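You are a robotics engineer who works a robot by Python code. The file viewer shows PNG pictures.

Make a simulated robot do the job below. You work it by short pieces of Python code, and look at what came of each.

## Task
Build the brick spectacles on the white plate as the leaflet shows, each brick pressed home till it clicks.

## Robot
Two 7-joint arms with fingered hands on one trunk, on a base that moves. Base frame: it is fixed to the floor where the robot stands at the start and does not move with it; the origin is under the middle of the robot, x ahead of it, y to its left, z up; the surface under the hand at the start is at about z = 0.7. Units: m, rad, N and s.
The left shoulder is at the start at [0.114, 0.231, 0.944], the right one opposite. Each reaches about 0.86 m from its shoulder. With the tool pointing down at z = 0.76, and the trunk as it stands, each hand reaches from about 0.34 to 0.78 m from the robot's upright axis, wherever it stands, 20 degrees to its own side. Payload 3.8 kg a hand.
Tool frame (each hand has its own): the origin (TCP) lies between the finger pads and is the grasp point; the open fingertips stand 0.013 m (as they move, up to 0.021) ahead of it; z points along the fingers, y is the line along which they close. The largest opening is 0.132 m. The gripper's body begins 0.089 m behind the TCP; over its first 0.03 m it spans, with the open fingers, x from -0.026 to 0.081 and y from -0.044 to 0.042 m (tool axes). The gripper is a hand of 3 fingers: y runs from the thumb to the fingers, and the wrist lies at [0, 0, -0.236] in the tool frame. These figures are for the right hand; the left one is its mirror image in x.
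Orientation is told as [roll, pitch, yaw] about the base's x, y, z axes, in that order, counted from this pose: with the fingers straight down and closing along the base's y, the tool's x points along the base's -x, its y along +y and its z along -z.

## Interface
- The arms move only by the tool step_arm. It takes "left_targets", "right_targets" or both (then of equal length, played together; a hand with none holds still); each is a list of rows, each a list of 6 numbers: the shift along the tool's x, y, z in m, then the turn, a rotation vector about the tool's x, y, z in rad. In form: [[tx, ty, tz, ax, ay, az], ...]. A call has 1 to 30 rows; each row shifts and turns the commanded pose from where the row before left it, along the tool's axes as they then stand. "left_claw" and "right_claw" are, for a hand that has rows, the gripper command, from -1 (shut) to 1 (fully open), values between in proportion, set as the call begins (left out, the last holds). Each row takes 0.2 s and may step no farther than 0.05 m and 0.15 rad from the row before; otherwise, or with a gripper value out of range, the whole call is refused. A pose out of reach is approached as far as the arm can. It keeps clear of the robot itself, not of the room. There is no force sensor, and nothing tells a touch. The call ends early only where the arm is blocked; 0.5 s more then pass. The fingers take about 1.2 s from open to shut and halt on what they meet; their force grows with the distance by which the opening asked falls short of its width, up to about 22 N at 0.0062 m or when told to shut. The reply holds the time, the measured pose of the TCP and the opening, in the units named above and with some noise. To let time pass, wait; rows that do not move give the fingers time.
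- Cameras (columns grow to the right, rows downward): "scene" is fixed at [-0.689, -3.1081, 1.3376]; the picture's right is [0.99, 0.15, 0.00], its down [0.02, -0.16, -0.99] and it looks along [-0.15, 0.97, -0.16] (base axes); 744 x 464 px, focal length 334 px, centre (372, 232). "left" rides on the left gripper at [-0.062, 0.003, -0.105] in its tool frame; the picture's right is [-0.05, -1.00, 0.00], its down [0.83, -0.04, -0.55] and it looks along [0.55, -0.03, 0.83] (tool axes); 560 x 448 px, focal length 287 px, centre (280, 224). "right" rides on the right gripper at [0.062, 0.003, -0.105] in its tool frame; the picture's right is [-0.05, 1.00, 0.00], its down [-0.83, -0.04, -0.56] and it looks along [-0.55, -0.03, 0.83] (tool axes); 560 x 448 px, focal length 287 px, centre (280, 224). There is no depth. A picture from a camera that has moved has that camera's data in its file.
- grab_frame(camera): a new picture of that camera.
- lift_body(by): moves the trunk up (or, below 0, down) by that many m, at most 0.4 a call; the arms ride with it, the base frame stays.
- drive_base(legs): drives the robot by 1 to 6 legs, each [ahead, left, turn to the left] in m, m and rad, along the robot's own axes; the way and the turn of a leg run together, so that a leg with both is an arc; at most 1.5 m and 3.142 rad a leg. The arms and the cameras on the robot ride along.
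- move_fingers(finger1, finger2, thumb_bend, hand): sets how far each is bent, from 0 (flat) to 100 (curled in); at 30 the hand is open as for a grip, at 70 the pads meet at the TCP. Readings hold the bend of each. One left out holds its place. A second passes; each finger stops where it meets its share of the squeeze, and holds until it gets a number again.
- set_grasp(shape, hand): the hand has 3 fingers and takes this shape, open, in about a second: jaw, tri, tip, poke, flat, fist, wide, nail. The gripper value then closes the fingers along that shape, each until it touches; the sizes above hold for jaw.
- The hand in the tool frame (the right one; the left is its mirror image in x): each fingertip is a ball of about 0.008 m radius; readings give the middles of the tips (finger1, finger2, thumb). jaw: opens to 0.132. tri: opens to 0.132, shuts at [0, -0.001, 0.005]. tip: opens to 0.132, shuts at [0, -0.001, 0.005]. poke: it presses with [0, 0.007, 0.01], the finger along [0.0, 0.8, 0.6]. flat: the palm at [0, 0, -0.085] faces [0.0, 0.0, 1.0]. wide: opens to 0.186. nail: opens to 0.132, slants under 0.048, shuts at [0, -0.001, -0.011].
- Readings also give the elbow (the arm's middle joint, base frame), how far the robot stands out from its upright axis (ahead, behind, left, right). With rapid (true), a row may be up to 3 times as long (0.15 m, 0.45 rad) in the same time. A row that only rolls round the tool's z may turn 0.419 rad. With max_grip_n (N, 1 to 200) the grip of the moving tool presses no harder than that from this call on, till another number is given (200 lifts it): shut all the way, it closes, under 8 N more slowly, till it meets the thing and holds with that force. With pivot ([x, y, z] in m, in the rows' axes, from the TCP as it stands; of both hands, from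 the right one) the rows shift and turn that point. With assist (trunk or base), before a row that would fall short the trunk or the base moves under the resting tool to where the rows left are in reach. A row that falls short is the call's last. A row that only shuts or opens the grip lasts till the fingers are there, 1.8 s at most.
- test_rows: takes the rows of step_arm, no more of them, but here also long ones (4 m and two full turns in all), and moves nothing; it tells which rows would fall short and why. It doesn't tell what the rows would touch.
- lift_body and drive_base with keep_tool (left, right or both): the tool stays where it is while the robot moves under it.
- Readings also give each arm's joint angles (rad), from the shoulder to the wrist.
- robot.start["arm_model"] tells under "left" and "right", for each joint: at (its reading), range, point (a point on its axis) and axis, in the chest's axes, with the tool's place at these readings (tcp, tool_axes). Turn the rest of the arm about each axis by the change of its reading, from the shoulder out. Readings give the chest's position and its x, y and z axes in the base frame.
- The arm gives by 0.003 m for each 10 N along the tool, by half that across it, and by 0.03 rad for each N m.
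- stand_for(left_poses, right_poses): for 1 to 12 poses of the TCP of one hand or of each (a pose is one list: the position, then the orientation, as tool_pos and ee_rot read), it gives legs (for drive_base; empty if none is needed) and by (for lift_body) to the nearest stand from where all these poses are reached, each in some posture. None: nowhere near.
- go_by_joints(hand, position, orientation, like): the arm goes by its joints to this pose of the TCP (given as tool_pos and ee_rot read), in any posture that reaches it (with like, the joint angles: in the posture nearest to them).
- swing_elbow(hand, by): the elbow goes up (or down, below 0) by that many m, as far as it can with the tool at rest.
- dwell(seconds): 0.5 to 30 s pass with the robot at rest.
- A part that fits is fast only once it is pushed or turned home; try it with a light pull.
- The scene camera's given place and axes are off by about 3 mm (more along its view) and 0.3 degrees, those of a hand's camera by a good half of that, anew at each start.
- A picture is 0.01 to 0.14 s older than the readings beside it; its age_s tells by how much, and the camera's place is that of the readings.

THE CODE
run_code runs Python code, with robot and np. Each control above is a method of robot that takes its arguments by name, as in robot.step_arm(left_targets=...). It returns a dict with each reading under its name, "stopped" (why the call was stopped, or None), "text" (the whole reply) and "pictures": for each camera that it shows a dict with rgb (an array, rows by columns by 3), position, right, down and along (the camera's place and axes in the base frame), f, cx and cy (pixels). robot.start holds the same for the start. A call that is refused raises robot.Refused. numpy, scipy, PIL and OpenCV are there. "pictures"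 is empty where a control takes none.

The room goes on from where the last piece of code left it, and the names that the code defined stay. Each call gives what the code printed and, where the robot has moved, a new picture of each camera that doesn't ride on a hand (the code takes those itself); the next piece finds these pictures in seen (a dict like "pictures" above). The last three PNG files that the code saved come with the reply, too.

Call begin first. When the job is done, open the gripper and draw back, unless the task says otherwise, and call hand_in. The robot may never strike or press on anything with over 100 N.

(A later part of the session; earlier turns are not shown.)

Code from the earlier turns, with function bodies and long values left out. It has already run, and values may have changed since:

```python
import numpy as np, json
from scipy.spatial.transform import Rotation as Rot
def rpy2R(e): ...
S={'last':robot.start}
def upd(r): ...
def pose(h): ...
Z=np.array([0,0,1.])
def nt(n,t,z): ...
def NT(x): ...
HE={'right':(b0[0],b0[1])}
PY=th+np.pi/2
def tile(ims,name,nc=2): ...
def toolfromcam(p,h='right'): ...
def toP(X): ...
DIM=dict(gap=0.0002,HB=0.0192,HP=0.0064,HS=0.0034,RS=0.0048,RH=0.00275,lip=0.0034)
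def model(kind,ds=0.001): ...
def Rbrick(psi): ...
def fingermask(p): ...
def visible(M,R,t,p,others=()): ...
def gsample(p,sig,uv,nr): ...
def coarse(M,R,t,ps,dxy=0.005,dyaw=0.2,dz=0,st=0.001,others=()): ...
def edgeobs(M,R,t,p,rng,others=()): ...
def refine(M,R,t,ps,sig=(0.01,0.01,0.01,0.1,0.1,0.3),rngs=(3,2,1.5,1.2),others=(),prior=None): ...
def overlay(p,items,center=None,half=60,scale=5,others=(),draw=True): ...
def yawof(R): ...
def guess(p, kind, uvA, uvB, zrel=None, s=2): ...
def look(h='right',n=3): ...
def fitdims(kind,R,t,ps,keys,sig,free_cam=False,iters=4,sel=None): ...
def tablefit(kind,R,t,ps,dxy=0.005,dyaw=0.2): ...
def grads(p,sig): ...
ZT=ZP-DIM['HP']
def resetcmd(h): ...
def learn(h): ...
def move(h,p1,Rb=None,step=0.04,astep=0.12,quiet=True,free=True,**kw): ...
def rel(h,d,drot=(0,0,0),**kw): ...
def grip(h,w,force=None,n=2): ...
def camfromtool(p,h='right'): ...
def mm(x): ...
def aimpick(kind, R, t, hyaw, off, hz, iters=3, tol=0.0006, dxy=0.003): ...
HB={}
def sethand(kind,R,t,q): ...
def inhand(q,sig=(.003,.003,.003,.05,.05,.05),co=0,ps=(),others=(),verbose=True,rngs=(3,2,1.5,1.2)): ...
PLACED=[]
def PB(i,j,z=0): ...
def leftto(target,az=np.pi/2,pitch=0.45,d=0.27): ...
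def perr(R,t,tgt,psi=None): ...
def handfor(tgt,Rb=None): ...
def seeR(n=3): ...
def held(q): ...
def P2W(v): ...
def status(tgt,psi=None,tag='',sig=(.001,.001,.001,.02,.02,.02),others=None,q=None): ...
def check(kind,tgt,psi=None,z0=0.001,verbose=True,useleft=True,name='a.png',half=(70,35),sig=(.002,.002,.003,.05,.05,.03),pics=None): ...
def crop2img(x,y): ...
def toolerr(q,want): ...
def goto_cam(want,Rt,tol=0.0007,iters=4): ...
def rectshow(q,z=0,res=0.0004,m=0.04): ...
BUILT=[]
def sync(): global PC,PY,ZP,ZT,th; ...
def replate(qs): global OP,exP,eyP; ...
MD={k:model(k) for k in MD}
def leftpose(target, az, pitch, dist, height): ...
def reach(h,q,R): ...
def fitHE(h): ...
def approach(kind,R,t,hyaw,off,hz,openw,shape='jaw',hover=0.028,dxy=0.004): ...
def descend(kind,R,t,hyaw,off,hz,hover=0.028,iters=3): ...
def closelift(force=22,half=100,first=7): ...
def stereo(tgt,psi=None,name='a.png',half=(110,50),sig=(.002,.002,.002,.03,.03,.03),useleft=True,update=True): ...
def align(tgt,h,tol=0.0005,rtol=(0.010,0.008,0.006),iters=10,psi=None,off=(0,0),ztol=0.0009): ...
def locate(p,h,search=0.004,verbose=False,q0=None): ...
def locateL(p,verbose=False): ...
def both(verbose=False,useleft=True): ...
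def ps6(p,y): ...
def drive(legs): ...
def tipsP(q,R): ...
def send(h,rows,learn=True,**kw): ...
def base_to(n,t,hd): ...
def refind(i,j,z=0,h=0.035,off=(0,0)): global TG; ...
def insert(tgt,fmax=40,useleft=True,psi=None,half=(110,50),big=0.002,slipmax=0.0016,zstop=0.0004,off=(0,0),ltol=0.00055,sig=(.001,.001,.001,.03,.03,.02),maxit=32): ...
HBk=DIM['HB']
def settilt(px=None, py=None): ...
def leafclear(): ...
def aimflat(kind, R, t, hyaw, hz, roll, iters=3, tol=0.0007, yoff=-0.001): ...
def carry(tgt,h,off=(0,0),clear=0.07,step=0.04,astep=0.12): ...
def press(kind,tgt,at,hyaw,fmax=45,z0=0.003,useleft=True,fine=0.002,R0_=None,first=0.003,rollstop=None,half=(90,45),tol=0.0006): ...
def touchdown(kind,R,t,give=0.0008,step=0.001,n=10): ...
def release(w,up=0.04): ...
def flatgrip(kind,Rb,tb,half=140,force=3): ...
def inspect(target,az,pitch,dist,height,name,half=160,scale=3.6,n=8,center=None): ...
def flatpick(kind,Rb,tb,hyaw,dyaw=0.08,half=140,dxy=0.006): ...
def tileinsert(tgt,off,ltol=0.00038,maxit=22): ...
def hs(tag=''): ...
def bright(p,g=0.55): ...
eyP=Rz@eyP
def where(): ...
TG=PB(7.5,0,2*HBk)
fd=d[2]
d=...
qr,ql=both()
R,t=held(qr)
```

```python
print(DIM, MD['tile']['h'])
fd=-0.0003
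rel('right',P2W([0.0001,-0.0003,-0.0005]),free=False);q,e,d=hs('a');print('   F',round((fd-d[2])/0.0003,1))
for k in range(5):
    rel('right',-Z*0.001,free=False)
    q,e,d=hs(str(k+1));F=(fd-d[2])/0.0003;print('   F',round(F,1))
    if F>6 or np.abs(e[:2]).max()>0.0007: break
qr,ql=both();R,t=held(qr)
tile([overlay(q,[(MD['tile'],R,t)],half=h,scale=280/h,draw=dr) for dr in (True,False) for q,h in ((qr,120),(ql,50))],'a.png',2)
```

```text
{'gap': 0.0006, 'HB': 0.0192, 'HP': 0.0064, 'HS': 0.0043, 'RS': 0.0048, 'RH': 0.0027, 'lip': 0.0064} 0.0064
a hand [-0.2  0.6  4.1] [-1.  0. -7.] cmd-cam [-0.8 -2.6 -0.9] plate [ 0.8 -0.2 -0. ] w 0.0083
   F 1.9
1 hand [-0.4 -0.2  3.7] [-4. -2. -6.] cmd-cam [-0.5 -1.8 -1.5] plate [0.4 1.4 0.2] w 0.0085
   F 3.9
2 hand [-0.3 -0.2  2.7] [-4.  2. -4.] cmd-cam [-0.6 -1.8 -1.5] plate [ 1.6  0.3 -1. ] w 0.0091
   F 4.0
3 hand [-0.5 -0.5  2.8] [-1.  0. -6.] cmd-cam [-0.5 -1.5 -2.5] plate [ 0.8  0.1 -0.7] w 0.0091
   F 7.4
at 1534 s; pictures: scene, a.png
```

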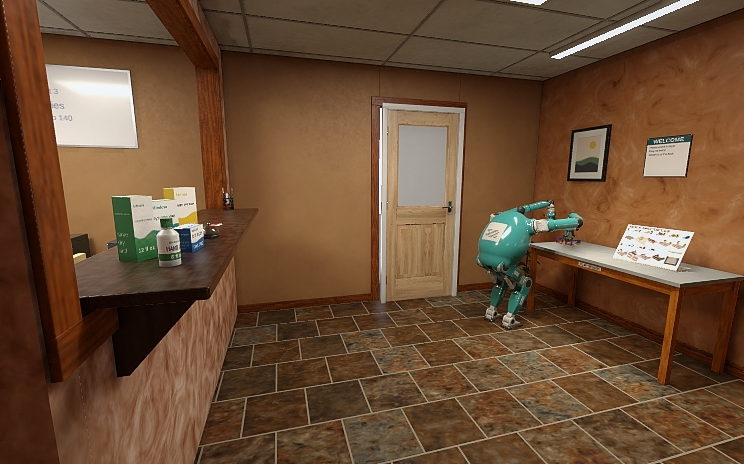

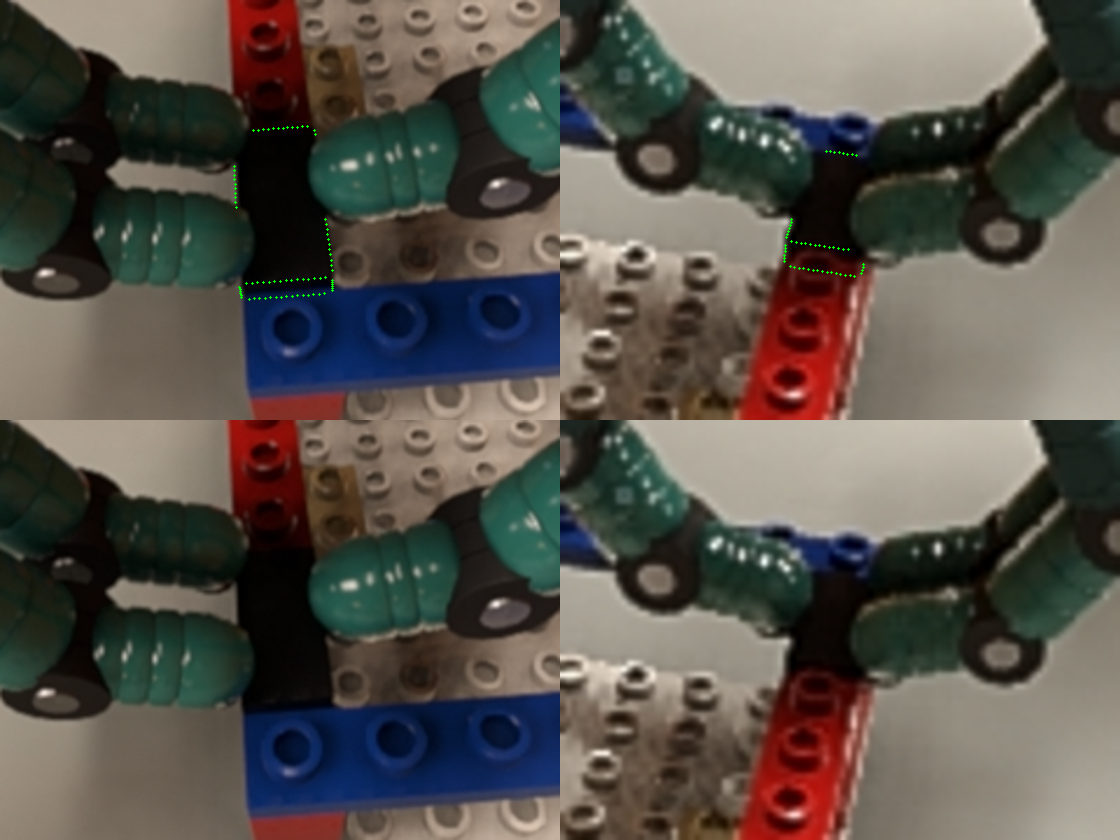

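```python
rel('right',P2W([0.0002,0.0002,-0.0007]),free=False);q,e,d=hs('a');print('   F',round((fd-d[2])/0.0003,1))
for k in range(6):
    rel('right',-Z*0.001,free=False)
    q,e,d=hs(str(k+1));F=(fd-d[2])/0.0003;print('   F',round(F,1))
    if F>15 or np.abs(e[:2]).max()>0.0009 or e[2]<0: break
qr,ql=both();R,t=held(qr)
tile([overlay(q,[(MD['tile'],R,t)],half=h,scale=280/h,draw=dr) for dr in (True,False) for q,h in ((qr,120),(ql,50))],'a.png',2)
```

```text
a hand [-0.4  0.1  2.2] [-1.  2. -5.] cmd-cam [-0.3 -1.9 -2.7] plate [ 1.   0.1 -1. ] w 0.0092
   F 7.9
1 hand [-0.4  0.1  2.3] [-1.  1. -6.] cmd-cam [-0.3 -1.9 -3.8] plate [0.3 0.4 0.9] w 0.0092
   F 11.6
2 hand [-0.5  0.1  0.7] [-1.  2. -6.] cmd-cam [-0.3 -1.9 -3.1] plate [ 1.1 -0.1 -0. ] w 0.0091
   F 9.4
3 hand [-0.6  0.  -0.6] [ 2.  1. -7.] cmd-cam [-0.2 -1.8 -2.9] plate [-0.2  0.2 -0.7] w 0.0091
   F 8.6
at 1539 s; pictures: scene, a.png
```

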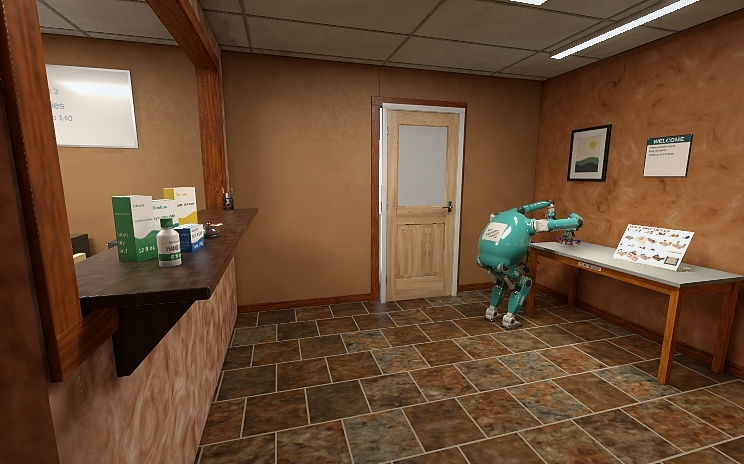

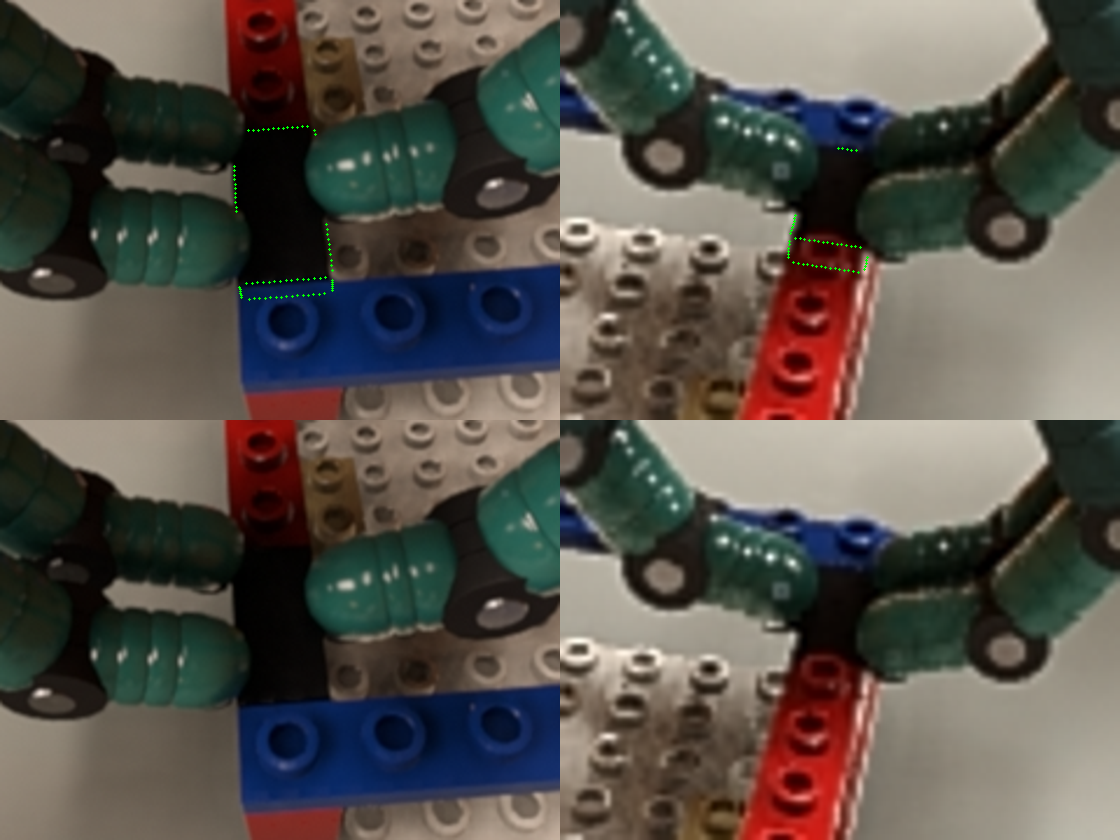

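```python
for k in range(2):
    rel('right',-Z*0.001,free=False)
    q,e,d=hs(str(k+1));F=(fd-d[2])/0.0003;print('   F',round(F,1))
    if F>12: break
for k in range(8):
    rel('right',Z*0.001,free=False)
    q,e,d=hs('up'+str(k+1));F=(fd-d[2])/0.0003;print('   F',round(F,1))
    if F<1.5: break
qr,ql=both();R,t=held(qr)
tile([overlay(q,[(MD['tile'],R,t)],half=h,scale=280/h,draw=dr) for dr in (False,) for q,h in ((qr,120),(ql,50))],'a.png',2)
```

```text
1 hand [-0.5 -0.  -0.6] [ 2.  1. -6.] cmd-cam [-0.2 -1.8 -3.9] plate [-0.   0.2 -0.5] w 0.0092
   F 11.9
2 hand [-0.6  0.1 -0.9] [ 2.  2. -6.] cmd-cam [-0.2 -1.9 -4.6] plate [-0.2  0.3 -0.5] w 0.0095
   F 14.3
up1 hand [-0.5  0.1 -0.7] [ 0.  1. -6.] cmd-cam [-0.2 -1.9 -3.8] plate [-0.3  0.1 -0.5] w 0.0093
   F 11.5
up2 hand [-0.5  0.1 -0.6] [-0.  0. -6.] cmd-cam [-0.2 -1.9 -2.8] plate [-0.2  0.2 -0.5] w 0.0092
   F 8.5
up3 hand [-0.6 -0.1 -0.4] [-0. -1. -5.] cmd-cam [-0.2 -1.7 -2. ] plate [-0.1  0.4 -0.4] w 0.0091
   F 5.8
up4 hand [-0.5 -0.3 -0.2] [ 0. -1. -6.] cmd-cam [-0.3 -1.5 -1.3] plate [-0.4  0.1 -0.3] w 0.0092
   F 3.3
up5 hand [-0.6 -0.5 -0.1] [ 1. -1. -6.] cmd-cam [-0.1 -1.3 -0.4] plate [-0.6  0.2 -0.4] w 0.0085
   F 0.3
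at 1546 s; pictures: scene, a.png
```

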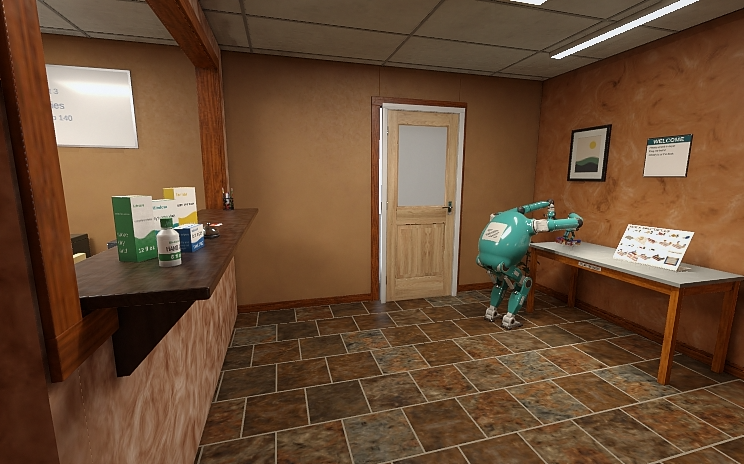

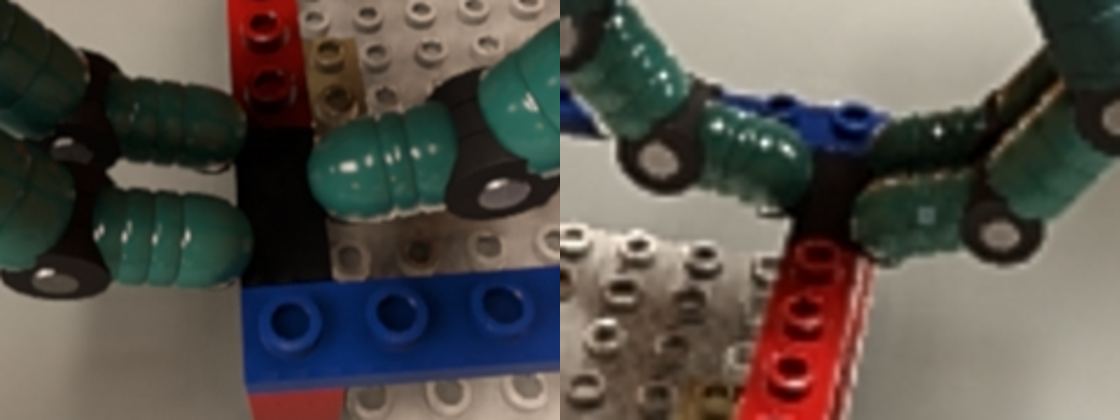

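```python
print(S['last']['right_fingertips'])
r=grip('right',0.016,n=2);print(r['right_width'],r['right_fingertips'])
q=seeR();print('plate',mm(q['shift']),PY)
r=grip('right',0.028,n=2);print(r['right_width'],r['right_fingertips'])
qr,ql=both();print('plate',mm(qr['shift']),PY);R,t=Rbrick(PY),TG
tile([overlay(q,[(MD['tile'],R,t)],half=h,scale=280/h,draw=dr) for dr in (True,False) for q,h in ((qr,120),(ql,50))],'a.png',2)
```

```text
[[0.0119, 0.0123, -0.01], [-0.0127, 0.0119, -0.0103], [-0.0001, -0.0151, -0.0122]]
0.0162 [[0.0116, 0.016, -0.0107], [-0.013, 0.0166, -0.011], [-0.0003, -0.0169, -0.0114]]
plate [-0.2  0.3 -0.4] 0.5503827593651751
0.0271 [[0.0125, 0.0226, -0.0114], [-0.0116, 0.0218, -0.0112], [0.0003, -0.0224, -0.0114]]
plate [-0.2  0.2 -0.3] 0.5503827593651751
at 1551 s; pictures: scene, a.png
```

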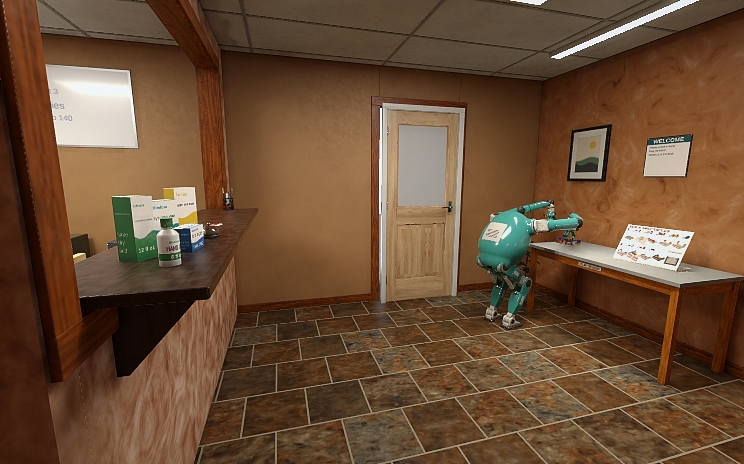

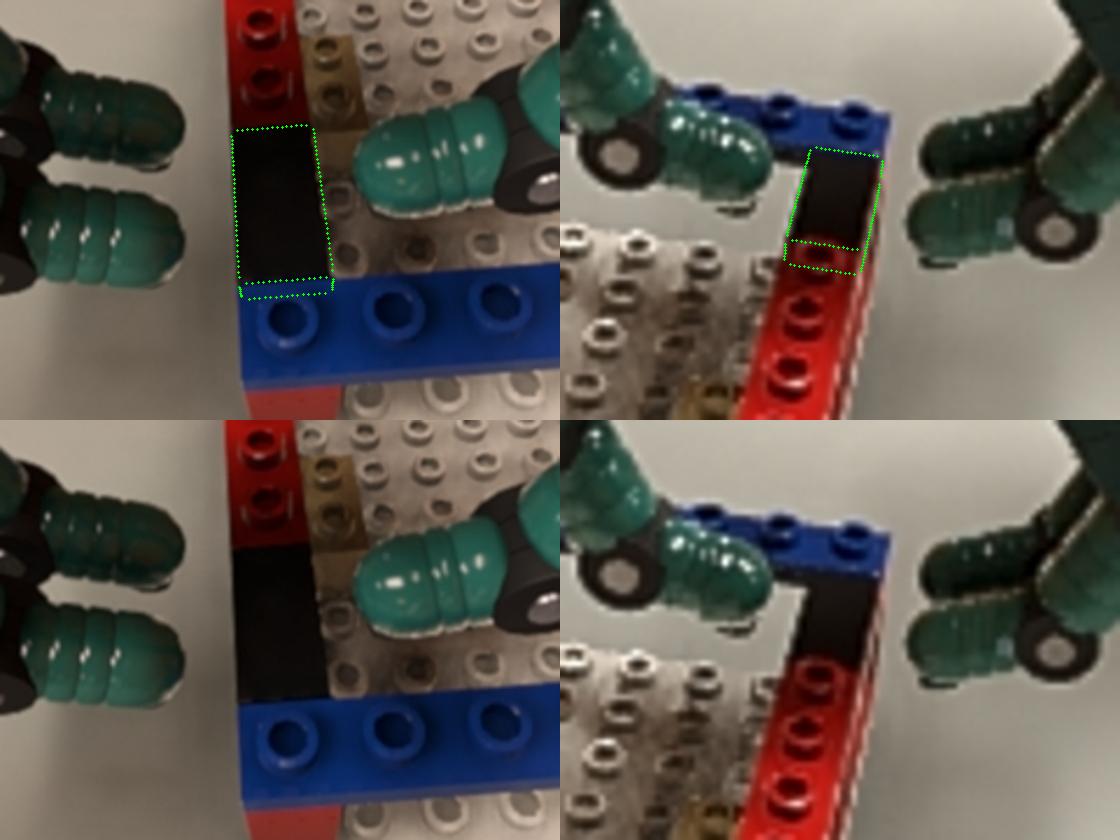

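```python
rel('right',Z*0.04,step=0.008,free=False);HB['kind']=None
upd(robot.set_grasp(shape='jaw',hand='right'))
grip('right',0,force=22)
replate([seeR()]); TG=PB(7.5,0,2*HBk); BUILT.append(('tile',7.5,0,2*HBk));sync();where()
print(BUILT)
IM=press('tile',TG,(0,-0.001),np.pi/2,fmax=28,z0=0.0005,fine=0.002,half=(90,40))
rel('right',Z*0.03,step=0.01)
tile(IM,'a.png')
```

```text
plate moved [-1.2  0.2  0.9] turned -0.0041
from start [-24.9  11.8] from slid place [41.4 28.6] yaw 0.546
[('slope', 4.5, 0.5, 0), ('win', 1.5, 0, 0), ('win', 7.5, 0, 0), ('or', 0.5, 6.5, 0), ('or', 8.5, 6.5, 0), ('b2', 0, 6.5, 0.0192), ('b2', 9, 6.5, 0.0192), ('b8', 0, 3.5, 0.0384), ('b8', 9, 3.5, 0.0384), ('red', 4.5, 0, 0.0384), ('tile', 1.5, 0, 0.0384), ('tile', 7.5, 0, 0.0384)]
tips y [ 1.3  0.6 -2.8] z [3.8 4.1 1.4]
at [0.4 0.4 0.4] 19
F -0 tool [0.4 0.5 1.9] brick [ 0.1  0.3 -1.1] [-1.  2.  2.] [0.17, 0.16] plate [ 0.1  0.6 -0.8] tips [ 1.3  0.6 -2.8]
F 7 tool [0.4 0.2 1.9] brick [-0.   0.1 -1.6] [-47. -21.  -1.] [0.22, 0.07] plate [-0.   0.7 -0.5] tips [-0.2 -0.3 -2.8]
F 12 tool [ 0.3 -0.   1.6] brick [-0.1  0.2  1.8] [ 71. -89.  -1.] [0.19, 0.07] plate [-1.2  0.8 -0.2] tips [ 0.1 -0.3 -2.8]
F 18 tool [ 0.3 -0.1  1.2] brick [-0.1  0.2  1. ] [ 54. -42.  -0.] [0.31, 0.2] plate [-1.3  0.5 -0.5] tips [ 0.1  0.  -2.8]
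F 24 tool [ 0.4 -0.   1.1] brick [-0.1  0.3  1.3] [ 70. -90.  -0.] [0.22, 0.06] plate [-0.6  0.2  0.1] tips [ 0.1  0.  -2.8]
F 31 tool [ 0.3 -0.   1.3] brick [-0.   0.1  1.5] [ 28. -44.   2.] [0.43, 0.15] plate [-0.6  0.5  0.4] tips [ 0.1  0.  -2.8]
at 1572 s; pictures: scene, a.png
```

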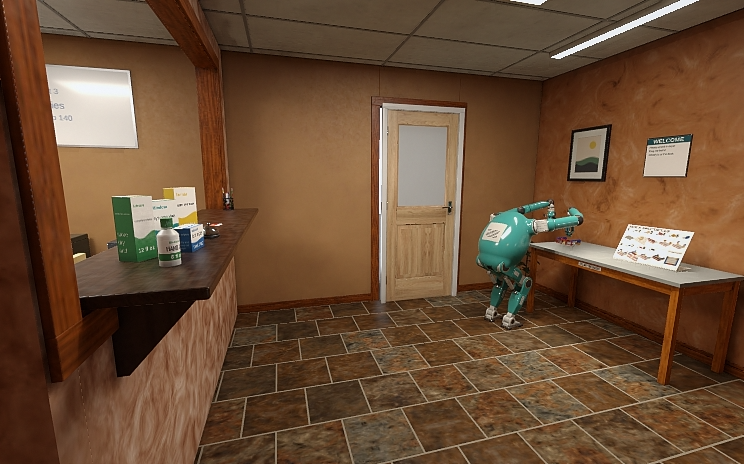

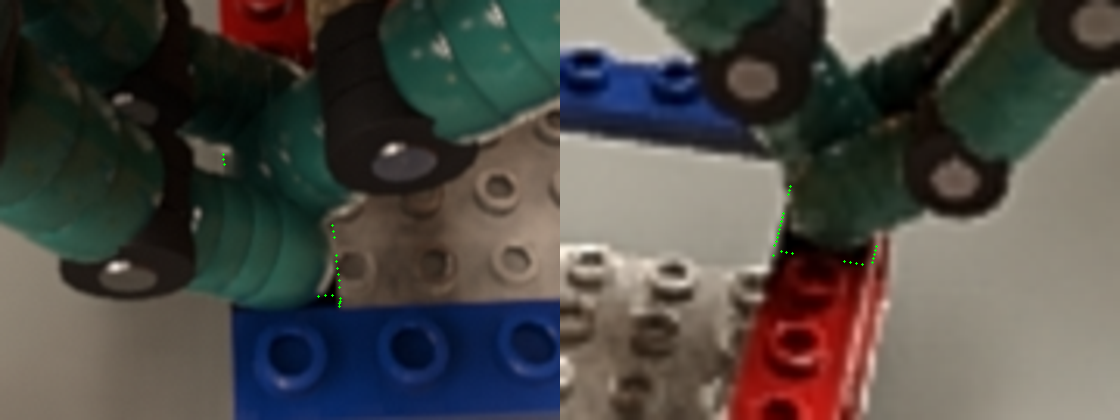

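```python
rel('right',Z*0.02,step=0.01)
grip('right',0.09)
qr,ql=both();print(mm(qr['shift']))
R1,t1,e,r=check('tile',TG,z0=0.0003,name='b.png',half=(90,40))
move('right',nt(0.62,-0.33,0.83),rpy2R([0,0,1.0]))
inspect(PB(4.5,-0.5,0.025),2.85,0.72,0.17,0.085,'a.png',half=150,scale=4)
```

```text
[-1.1 -0.4 -0.4]
R err [ 0.2 -0.2  1.4] rot [-24.2  72.5   2.5] [96] [0.13] sd [ 0.3  0.5  1.  31.1 33.3  6.8]
L err [-0.   0.2 -0.3] rot [ 11.3 -17.3   2.6] [80] [0.12] sd [ 1.   1.4  1.3 23.9 29.1 11.7]
all err [ 0.  -0.1  0.6] rot [-9.6 62.5  6.1] [85, 88] [0.13, 0.17] sd [ 0.1  0.1  0.2 13.2 17.1  6.3]
[array([-57., -44.,  27.]), array([ 154., -107.,   27.]), array([-48., -15.,  54.]), array([163., -78.,  54.])]
at 1583 s; pictures: scene, b.png, a.png
```

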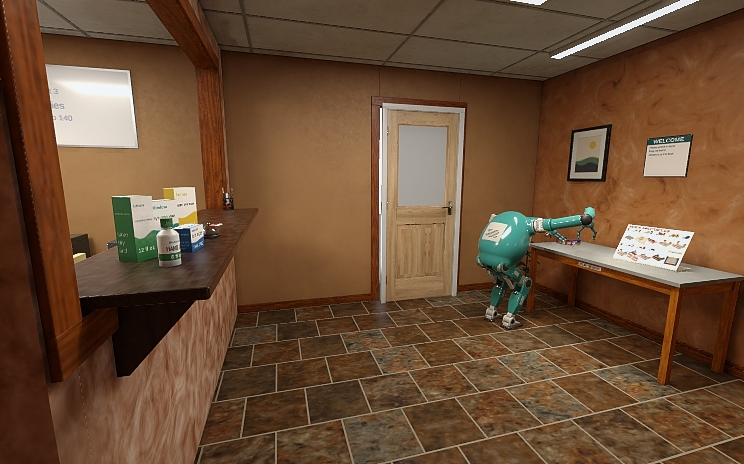

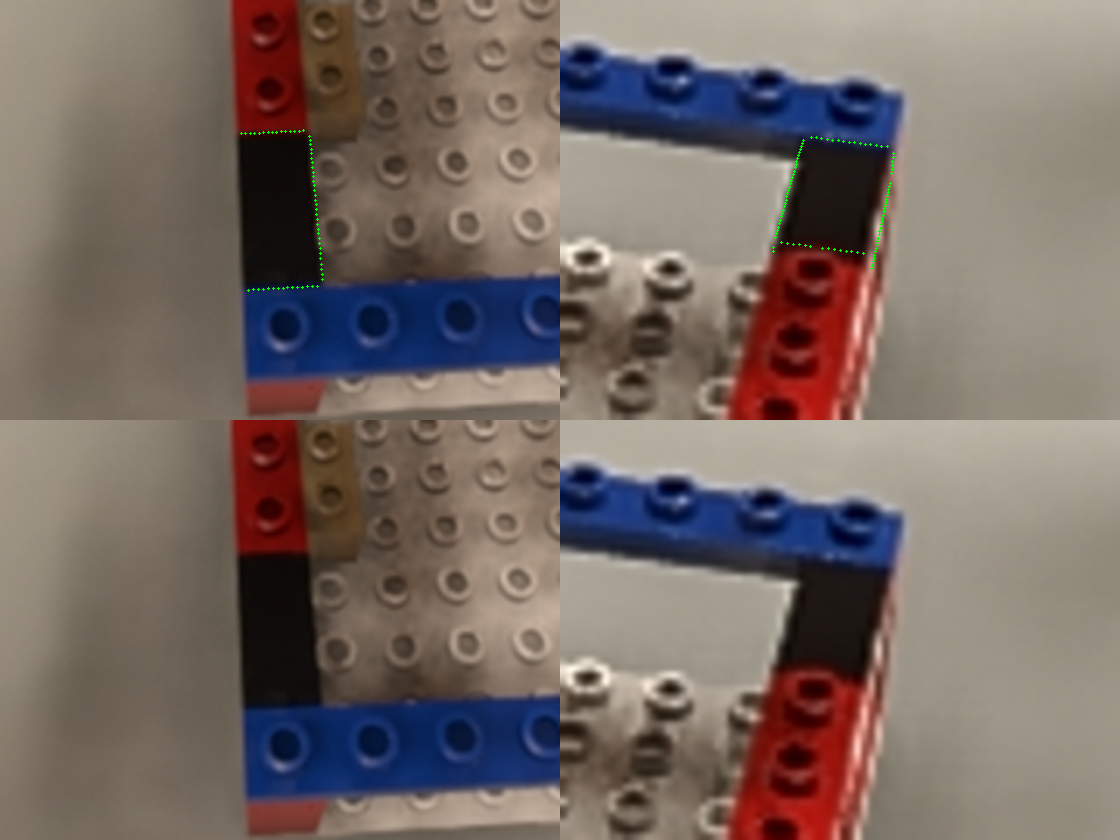

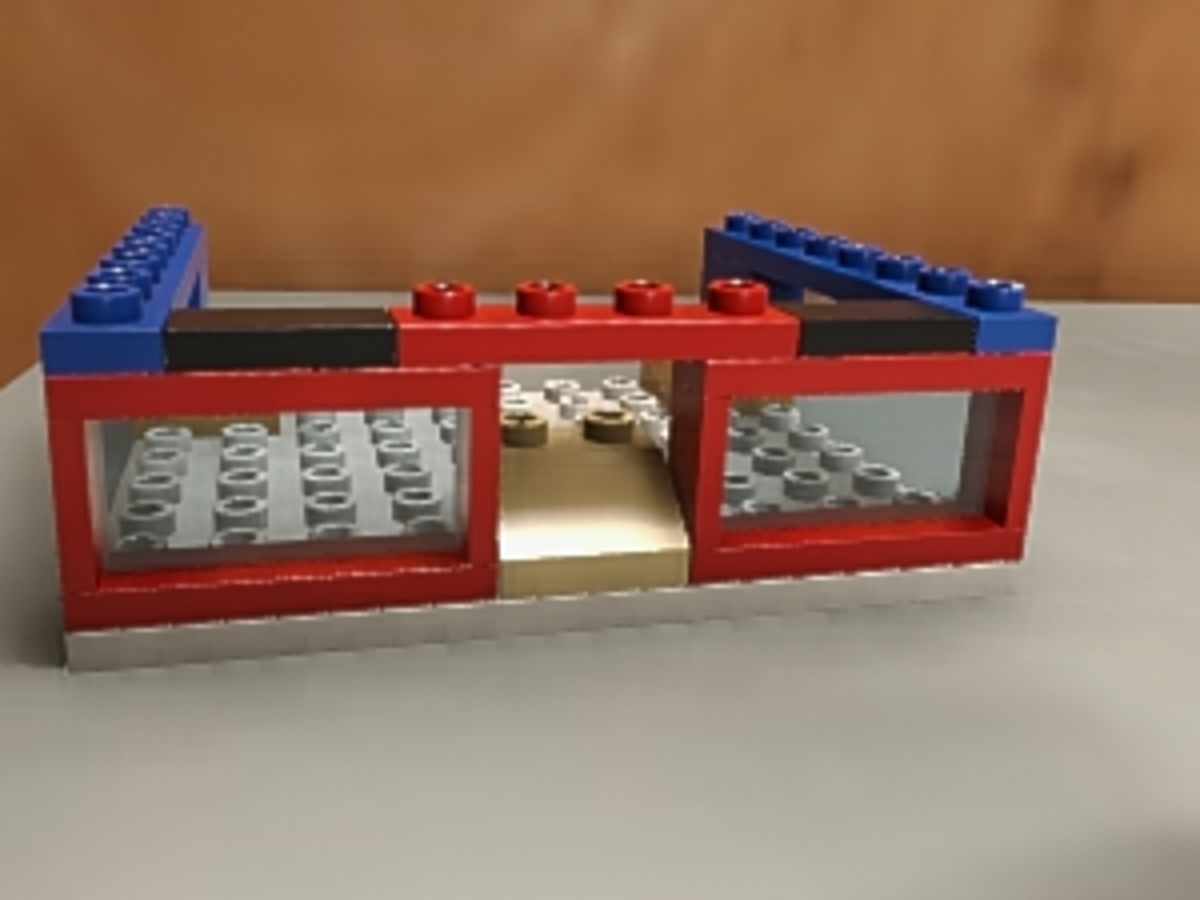

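```python
rel('left',Z*0.09)
for az,pitch,dist,h in [(1.9,0.6,0.17,0.11),(1.7,0.5,0.16,0.12),(2.0,0.72,0.17,0.085),(1.7,0.72,0.17,0.085)]:
    q,R=leftpose(PB(-0.5,5,0.02),az,pitch,dist,h);print(az,pitch,tipsP(q,R),NT(q),reach('left',q,R))
```

```text
1.9 0.6 [array([-118.,  162.,   41.]), array([-47., -46.,  41.]), array([-87., 172.,  64.]), array([-15., -36.,  64.])] [0.76562918 0.13625311 0.75680868] True
left hand would fall short: row 4 (row 4: the arm is stretched; short by 0.019 m and 0.122 rad; no clear posture reaches the last pose from here; it does with the base 0.
1.7 0.5 [array([-96., 182.,  42.]), array([-67., -36.,  42.]), array([-61., 187.,  61.]), array([-33., -31.,  61.])] [0.77779661 0.1355923  0.75589731] False
2.0 0.72 [array([-120.,  153.,   27.]), array([-28., -47.,  27.]), array([-92., 166.,  54.]), array([ -1., -35.,  54.])] [0.76322751 0.12914393 0.74556998] True
left hand would fall short: row 4 (row 4: the arm is stretched; short by 0.014 m and 0.07 rad; the last pose is in reach with the trunk moved by -0.1 m; with assist the r
1.7 0.72 [array([-93., 183.,  27.]), array([-65., -35.,  27.]), array([-63., 187.,  54.]), array([-35., -32.,  54.])] [0.77805799 0.13459149 0.74556998] False
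at 1584 s; pictures: scene
```

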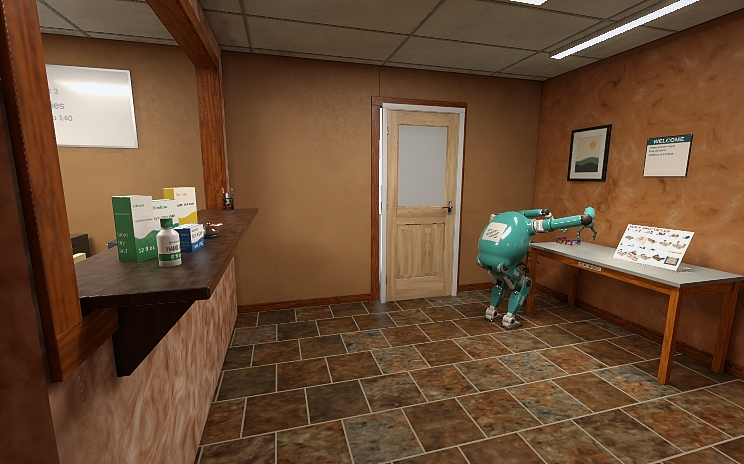

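```python
p=inspect(PB(-0.5,5,0.02),1.95,0.6,0.185,0.115,'a.png',half=140,scale=4)
rel('left',Z*0.08)
```

```text
[array([-136.,  151.,   46.]), array([-54., -54.,  46.]), array([-105.,  163.,   69.]), array([-24., -42.,  69.])]
at 1589 s; pictures: scene, a.png
```

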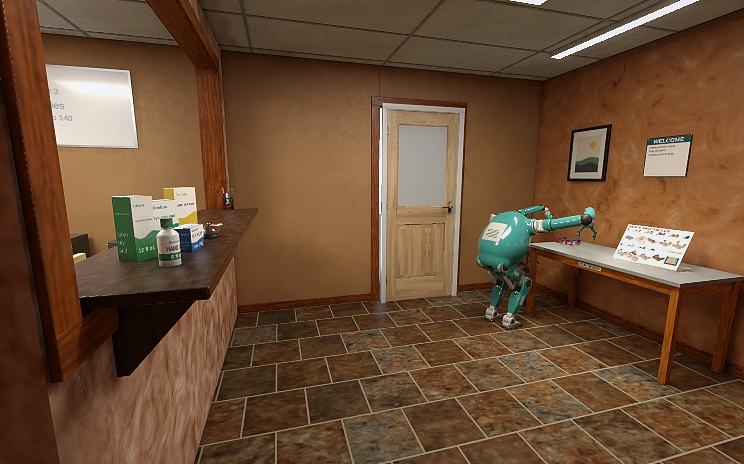

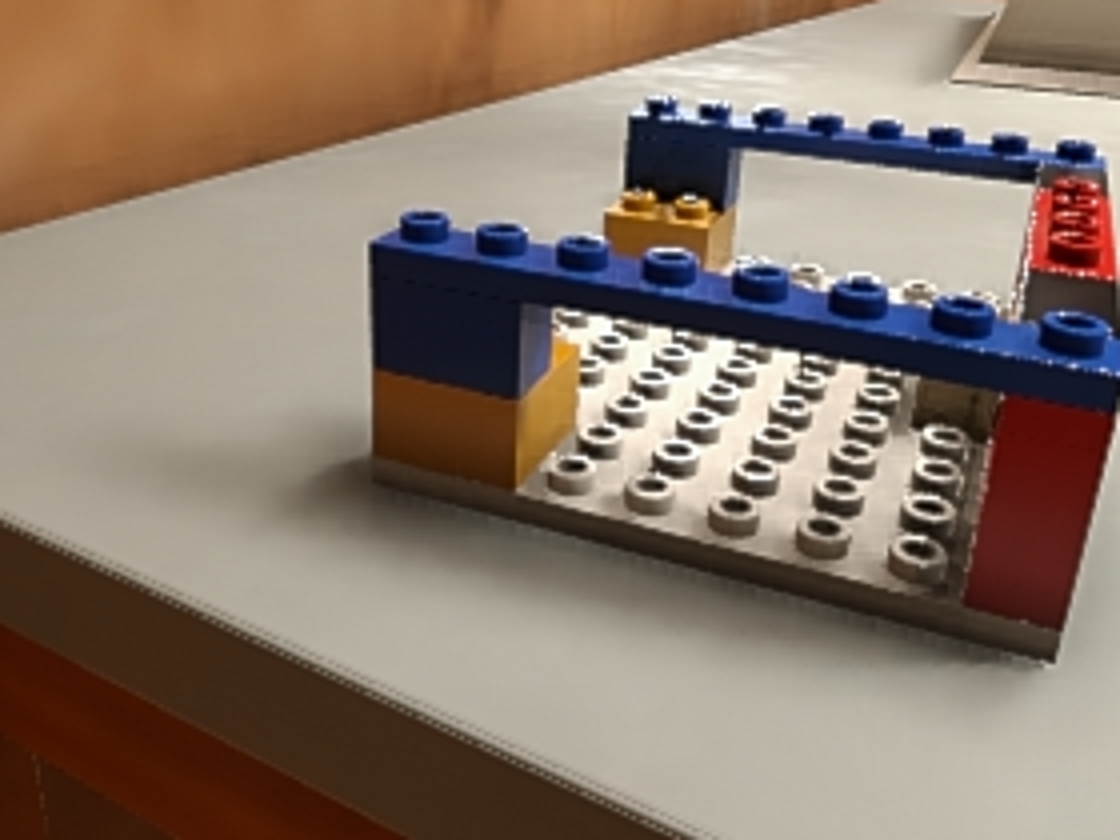

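```python
def rightpose(target,az,pitch,dist,height):
    R=Rot.from_euler('z',PY+az).as_matrix()@rpy2R([0,-pitch,0])
    cam=np.array([target[0]-dist*np.cos(PY+az),target[1]-dist*np.sin(PY+az),ZT+height])
    return cam-R@HE['right'][0],R
grip('right',0.132)
for az,pitch,dist,h in [(1.2,0.55,0.2,0.125),(1.0,0.55,0.2,0.125),(0.8,0.55,0.22,0.125)]:
    q,R=rightpose(PB(9.5,5,0.02),az,pitch,dist,h);print(az,[toP(q+R@np.array([x,y,0.01])).round() for x in(-.02,.02) for y in (-.085,.085)],NT(q),'wrist',NT(q-R[:,2]*0.236),reach('right',q,R))
```

```text
1.2 [array([250., 139.,  60.]), array([189., -20.,  60.]), array([282., 127.,  39.]), array([221., -32.,  39.])] [ 0.79173496 -0.16708684  0.76654937] wrist [ 0.76187022 -0.28677123  0.96774516] True
1.0 [array([260., 118.,  60.]), array([168., -25.,  60.]), array([289., 100.,  39.]), array([197., -43.,  39.])] [ 0.77396377 -0.16187673  0.76654937] wrist [ 0.72091672 -0.27324219  0.96774516] True
0.8 [array([280.,  82.,  60.]), array([161., -40.,  60.]), array([304.,  58.,  39.]), array([186., -64.,  39.])] [ 0.74556537 -0.16922747  0.76654937] wrist [ 0.67145083 -0.26783421  0.96774516] True
at 1591 s; pictures: scene
```

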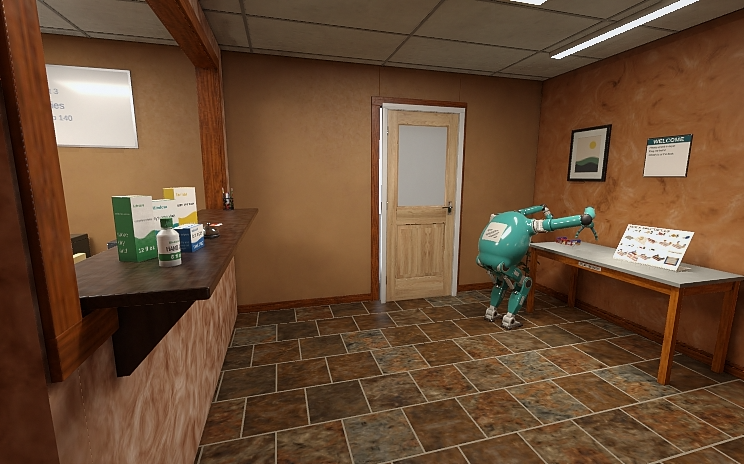

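```python
q,R=rightpose(PB(9.5,5,0.02),1.2,0.55,0.2,0.125)
move('right',q+Z*0.06,R);leafclear();move('right',q,R,step=0.02)
p=look('right',8)
overlay(p,PLACED,center=PB(9.5,4,0.02),half=140,scale=4,draw=False).save('a.png')
rel('right',Z*0.09)
```

```text
elbow [ 0.501 -0.416  0.965] wrist [ 0.761 -0.289  1.028] forearm-leaflet 0.244 hand-leaflet 0.253 [ 1.99  1.41 -1.08  1.2   2.   -1.37 -2.35]
at 1596 s; pictures: scene, a.png
```

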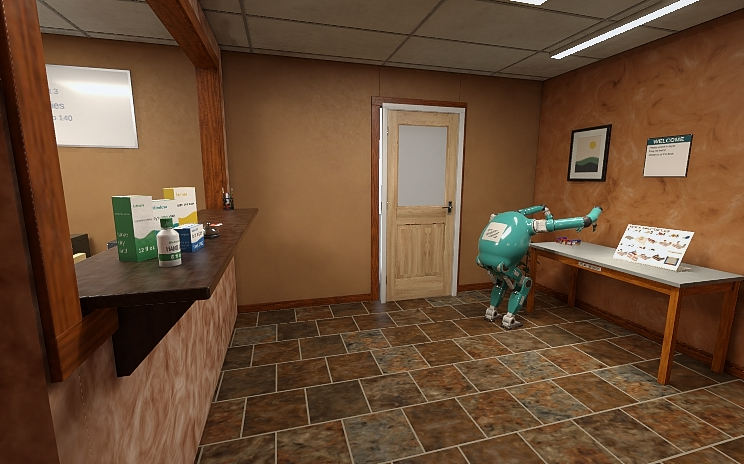

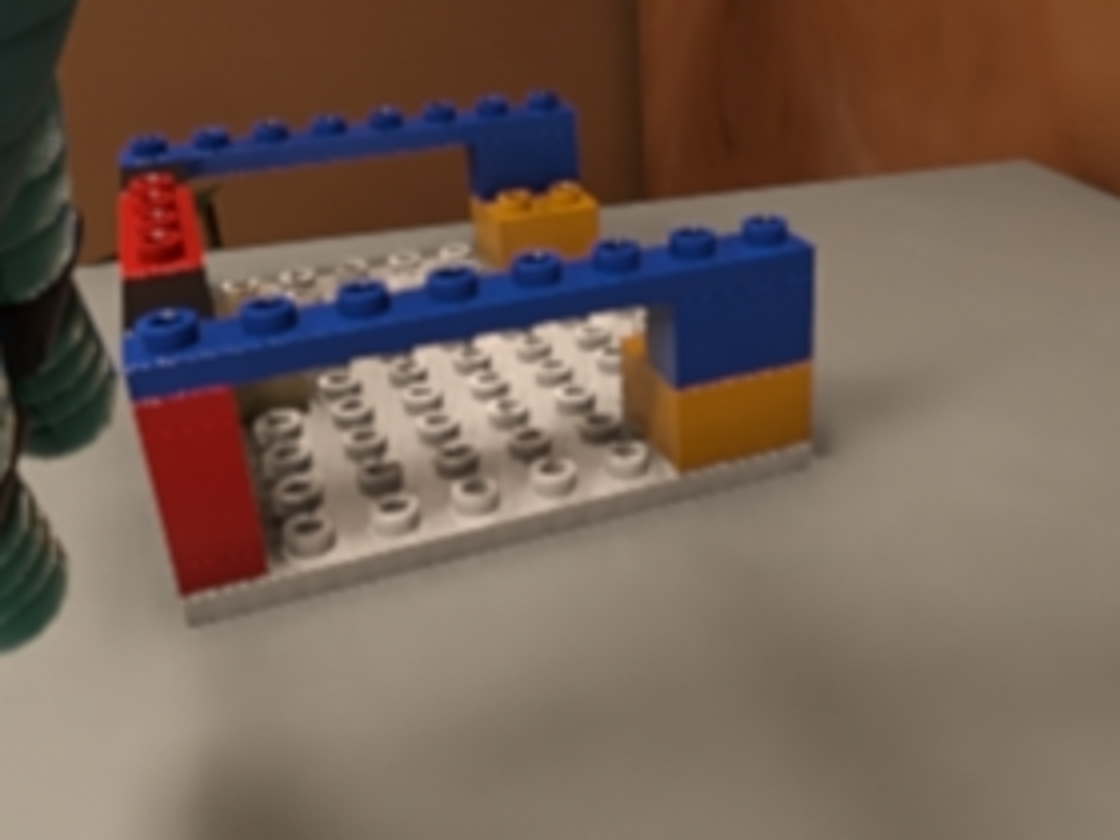

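```python
grip('right',0,force=10)
tips=np.array(S['last']['right_fingertips']);print(mm(tips))
Rt=rpy2R([0,0,PY]);P0=PB(4.5,1.5,0)+P2W([0,0.020+0.008,0.0165+tips[0,2]])-Rt[:,1]*tips[0,1]
print(reach('right',P0+Z*0.09,Rt),reach('right',P0,Rt),reach('right',P0-eyP*0.03,Rt))
print(pose('left')[0],toP(pose('left')[0]),toP(pose('right')[0]))
```

```text
[[ 11.4   2.5   4.2]
 [-11.7   2.2   4.6]
 [  0.8  -4.3   3.9]]
True True True
[0.63   0.4448 0.842 ] [-77.95536291  56.57569983 133.31257805] [239.3750146   50.89753882 149.41257805]
at 1602 s; pictures: scene
```

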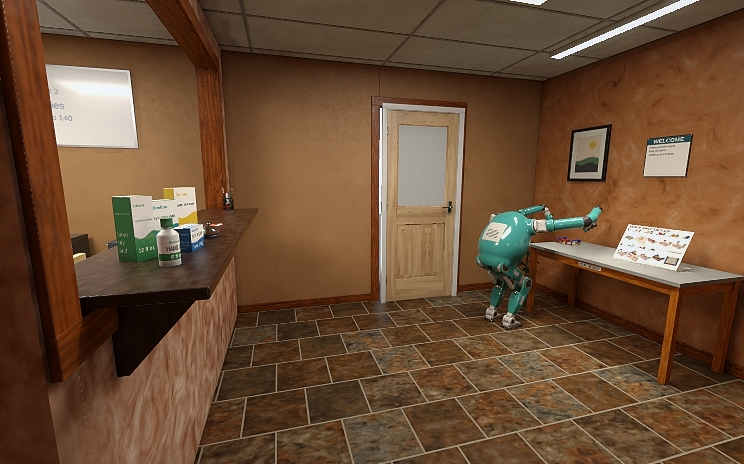

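```python
leftto(PB(5,1,0.03),az=1.72,pitch=0.22,d=0.31)
move('right',P0+Z*0.11,Rt)
move('right',P0+Z*0.05,Rt,step=0.02)
q=goto_cam(P0+Z*0.045,Rt,tol=0.001,iters=3)
qr,ql=both();print(toP(toolfromcam(qr)[0]),mm(qr['shift']))
tile([overlay(q,PLACED,center=PB(4.5,3,0.02),half=h,scale=280/h,draw=False) for q,h in ((qr,200),(ql,110))],'a.png')
```

```text
t 1603.5 left [0.5822 0.3911 0.8611] [-0.001  0.218  2.269] w 0.1854 stopped None
at [-0.2  0.3  0.3] 28
[74.22009181 52.54354523 61.84980626] [ 1.6  2.  -0. ]
at 1610 s; pictures: scene, a.png
```

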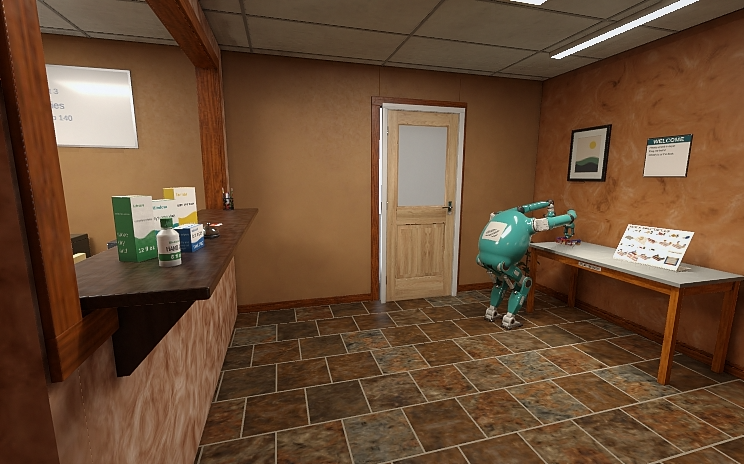

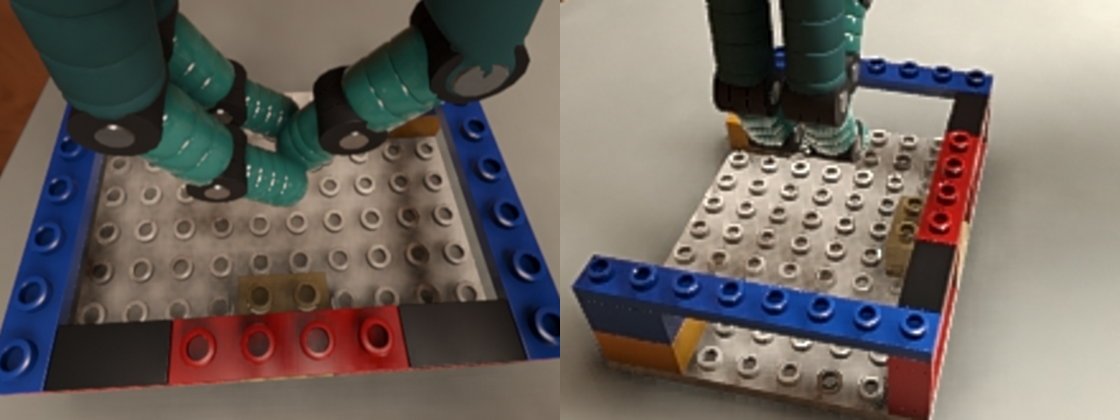

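```python
rel('right',-Z*0.022,step=0.005)
qr,ql=both();print(toP(toolfromcam(qr)[0]),mm(qr['shift']))
tile([overlay(q,PLACED,center=PB(4.5,3,0.03),half=h,scale=280/h,draw=False) for q,h in ((qr,280),(ql,110))],'a.png')
from PIL import Image
Image.fromarray(np.clip(qr['rgb'],0,255).astype('uint8')).resize((1120,896)).save('b.png')
```

```text
[74.02308841 51.93085671 40.44711787] [-0.3  1.6 -0.8]
at 1612 s; pictures: scene, a.png, b.png
```

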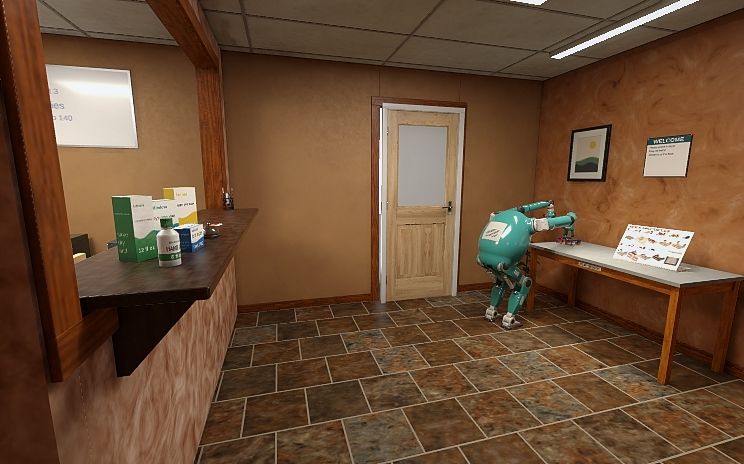

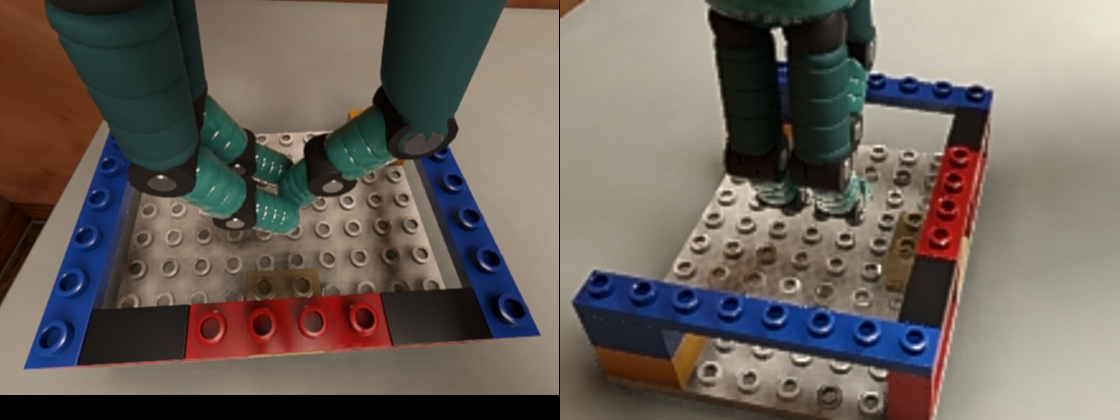

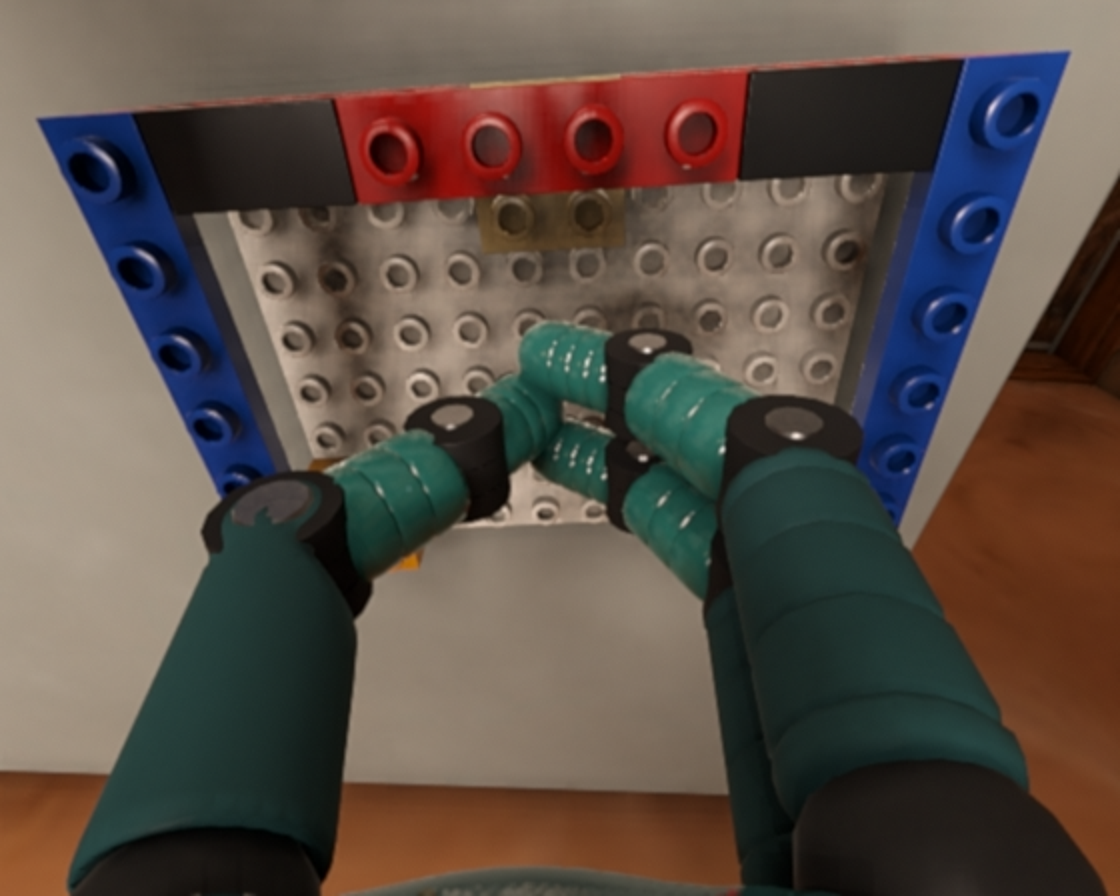

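```python
rel('right',-Z*0.0225,step=0.004)
q=seeR();print(toP(toolfromcam(q)[0]),mm(q['shift']))
for k in range(7):
    rel('right',-eyP*0.0033,step=0.002,free=False)
    q=seeR();print(k,toP(toolfromcam(q)[0]).round(1),mm(q['shift']),q['nin'])
    if np.linalg.norm(q['shift'][:2])>0.002: replate([q]);sync();where()
qr,ql=both()
tile([overlay(q,PLACED,center=PB(4.5,3,0.03),half=h,scale=280/h,draw=False) for q,h in ((qr,280),(ql,110))],'a.png')
```

```text
[74.36282554 52.02298175 17.69896603] [-0.1  2.  -0.1]
0 [74.3 49.2 16.8] [-0.   0.8  1. ] 23
1 [74.4 45.2 17. ] [-1.2  2.2  0.3] 24
plate moved [ 2.4 -0.4 -0.3] turned 0.0036
from start [-22.7  11.7] from slid place [43.7 28.3] yaw 0.55
2 [74.6 42.9 17.1] [ 1.5 -1.1 -0.2] 18
Traceback (most recent call last):
  File "code148", line 5, in <module>
    q=seeR();print(k,toP(toolfromcam(q)[0]).round(1),mm(q['shift']),q['nin'])
  File "code35", line 7, in seeR
    return locate(pr,'right')
  File "code56", line 13, in locate
    if len(D)<5: raise RuntimeError('plate lost '+h)
                 ^^^^^^^^^^^^^^^^^^^^^^^^^^^^^^^^^^^
RuntimeError: plate lost right
at 1619 s; pictures: scene
```

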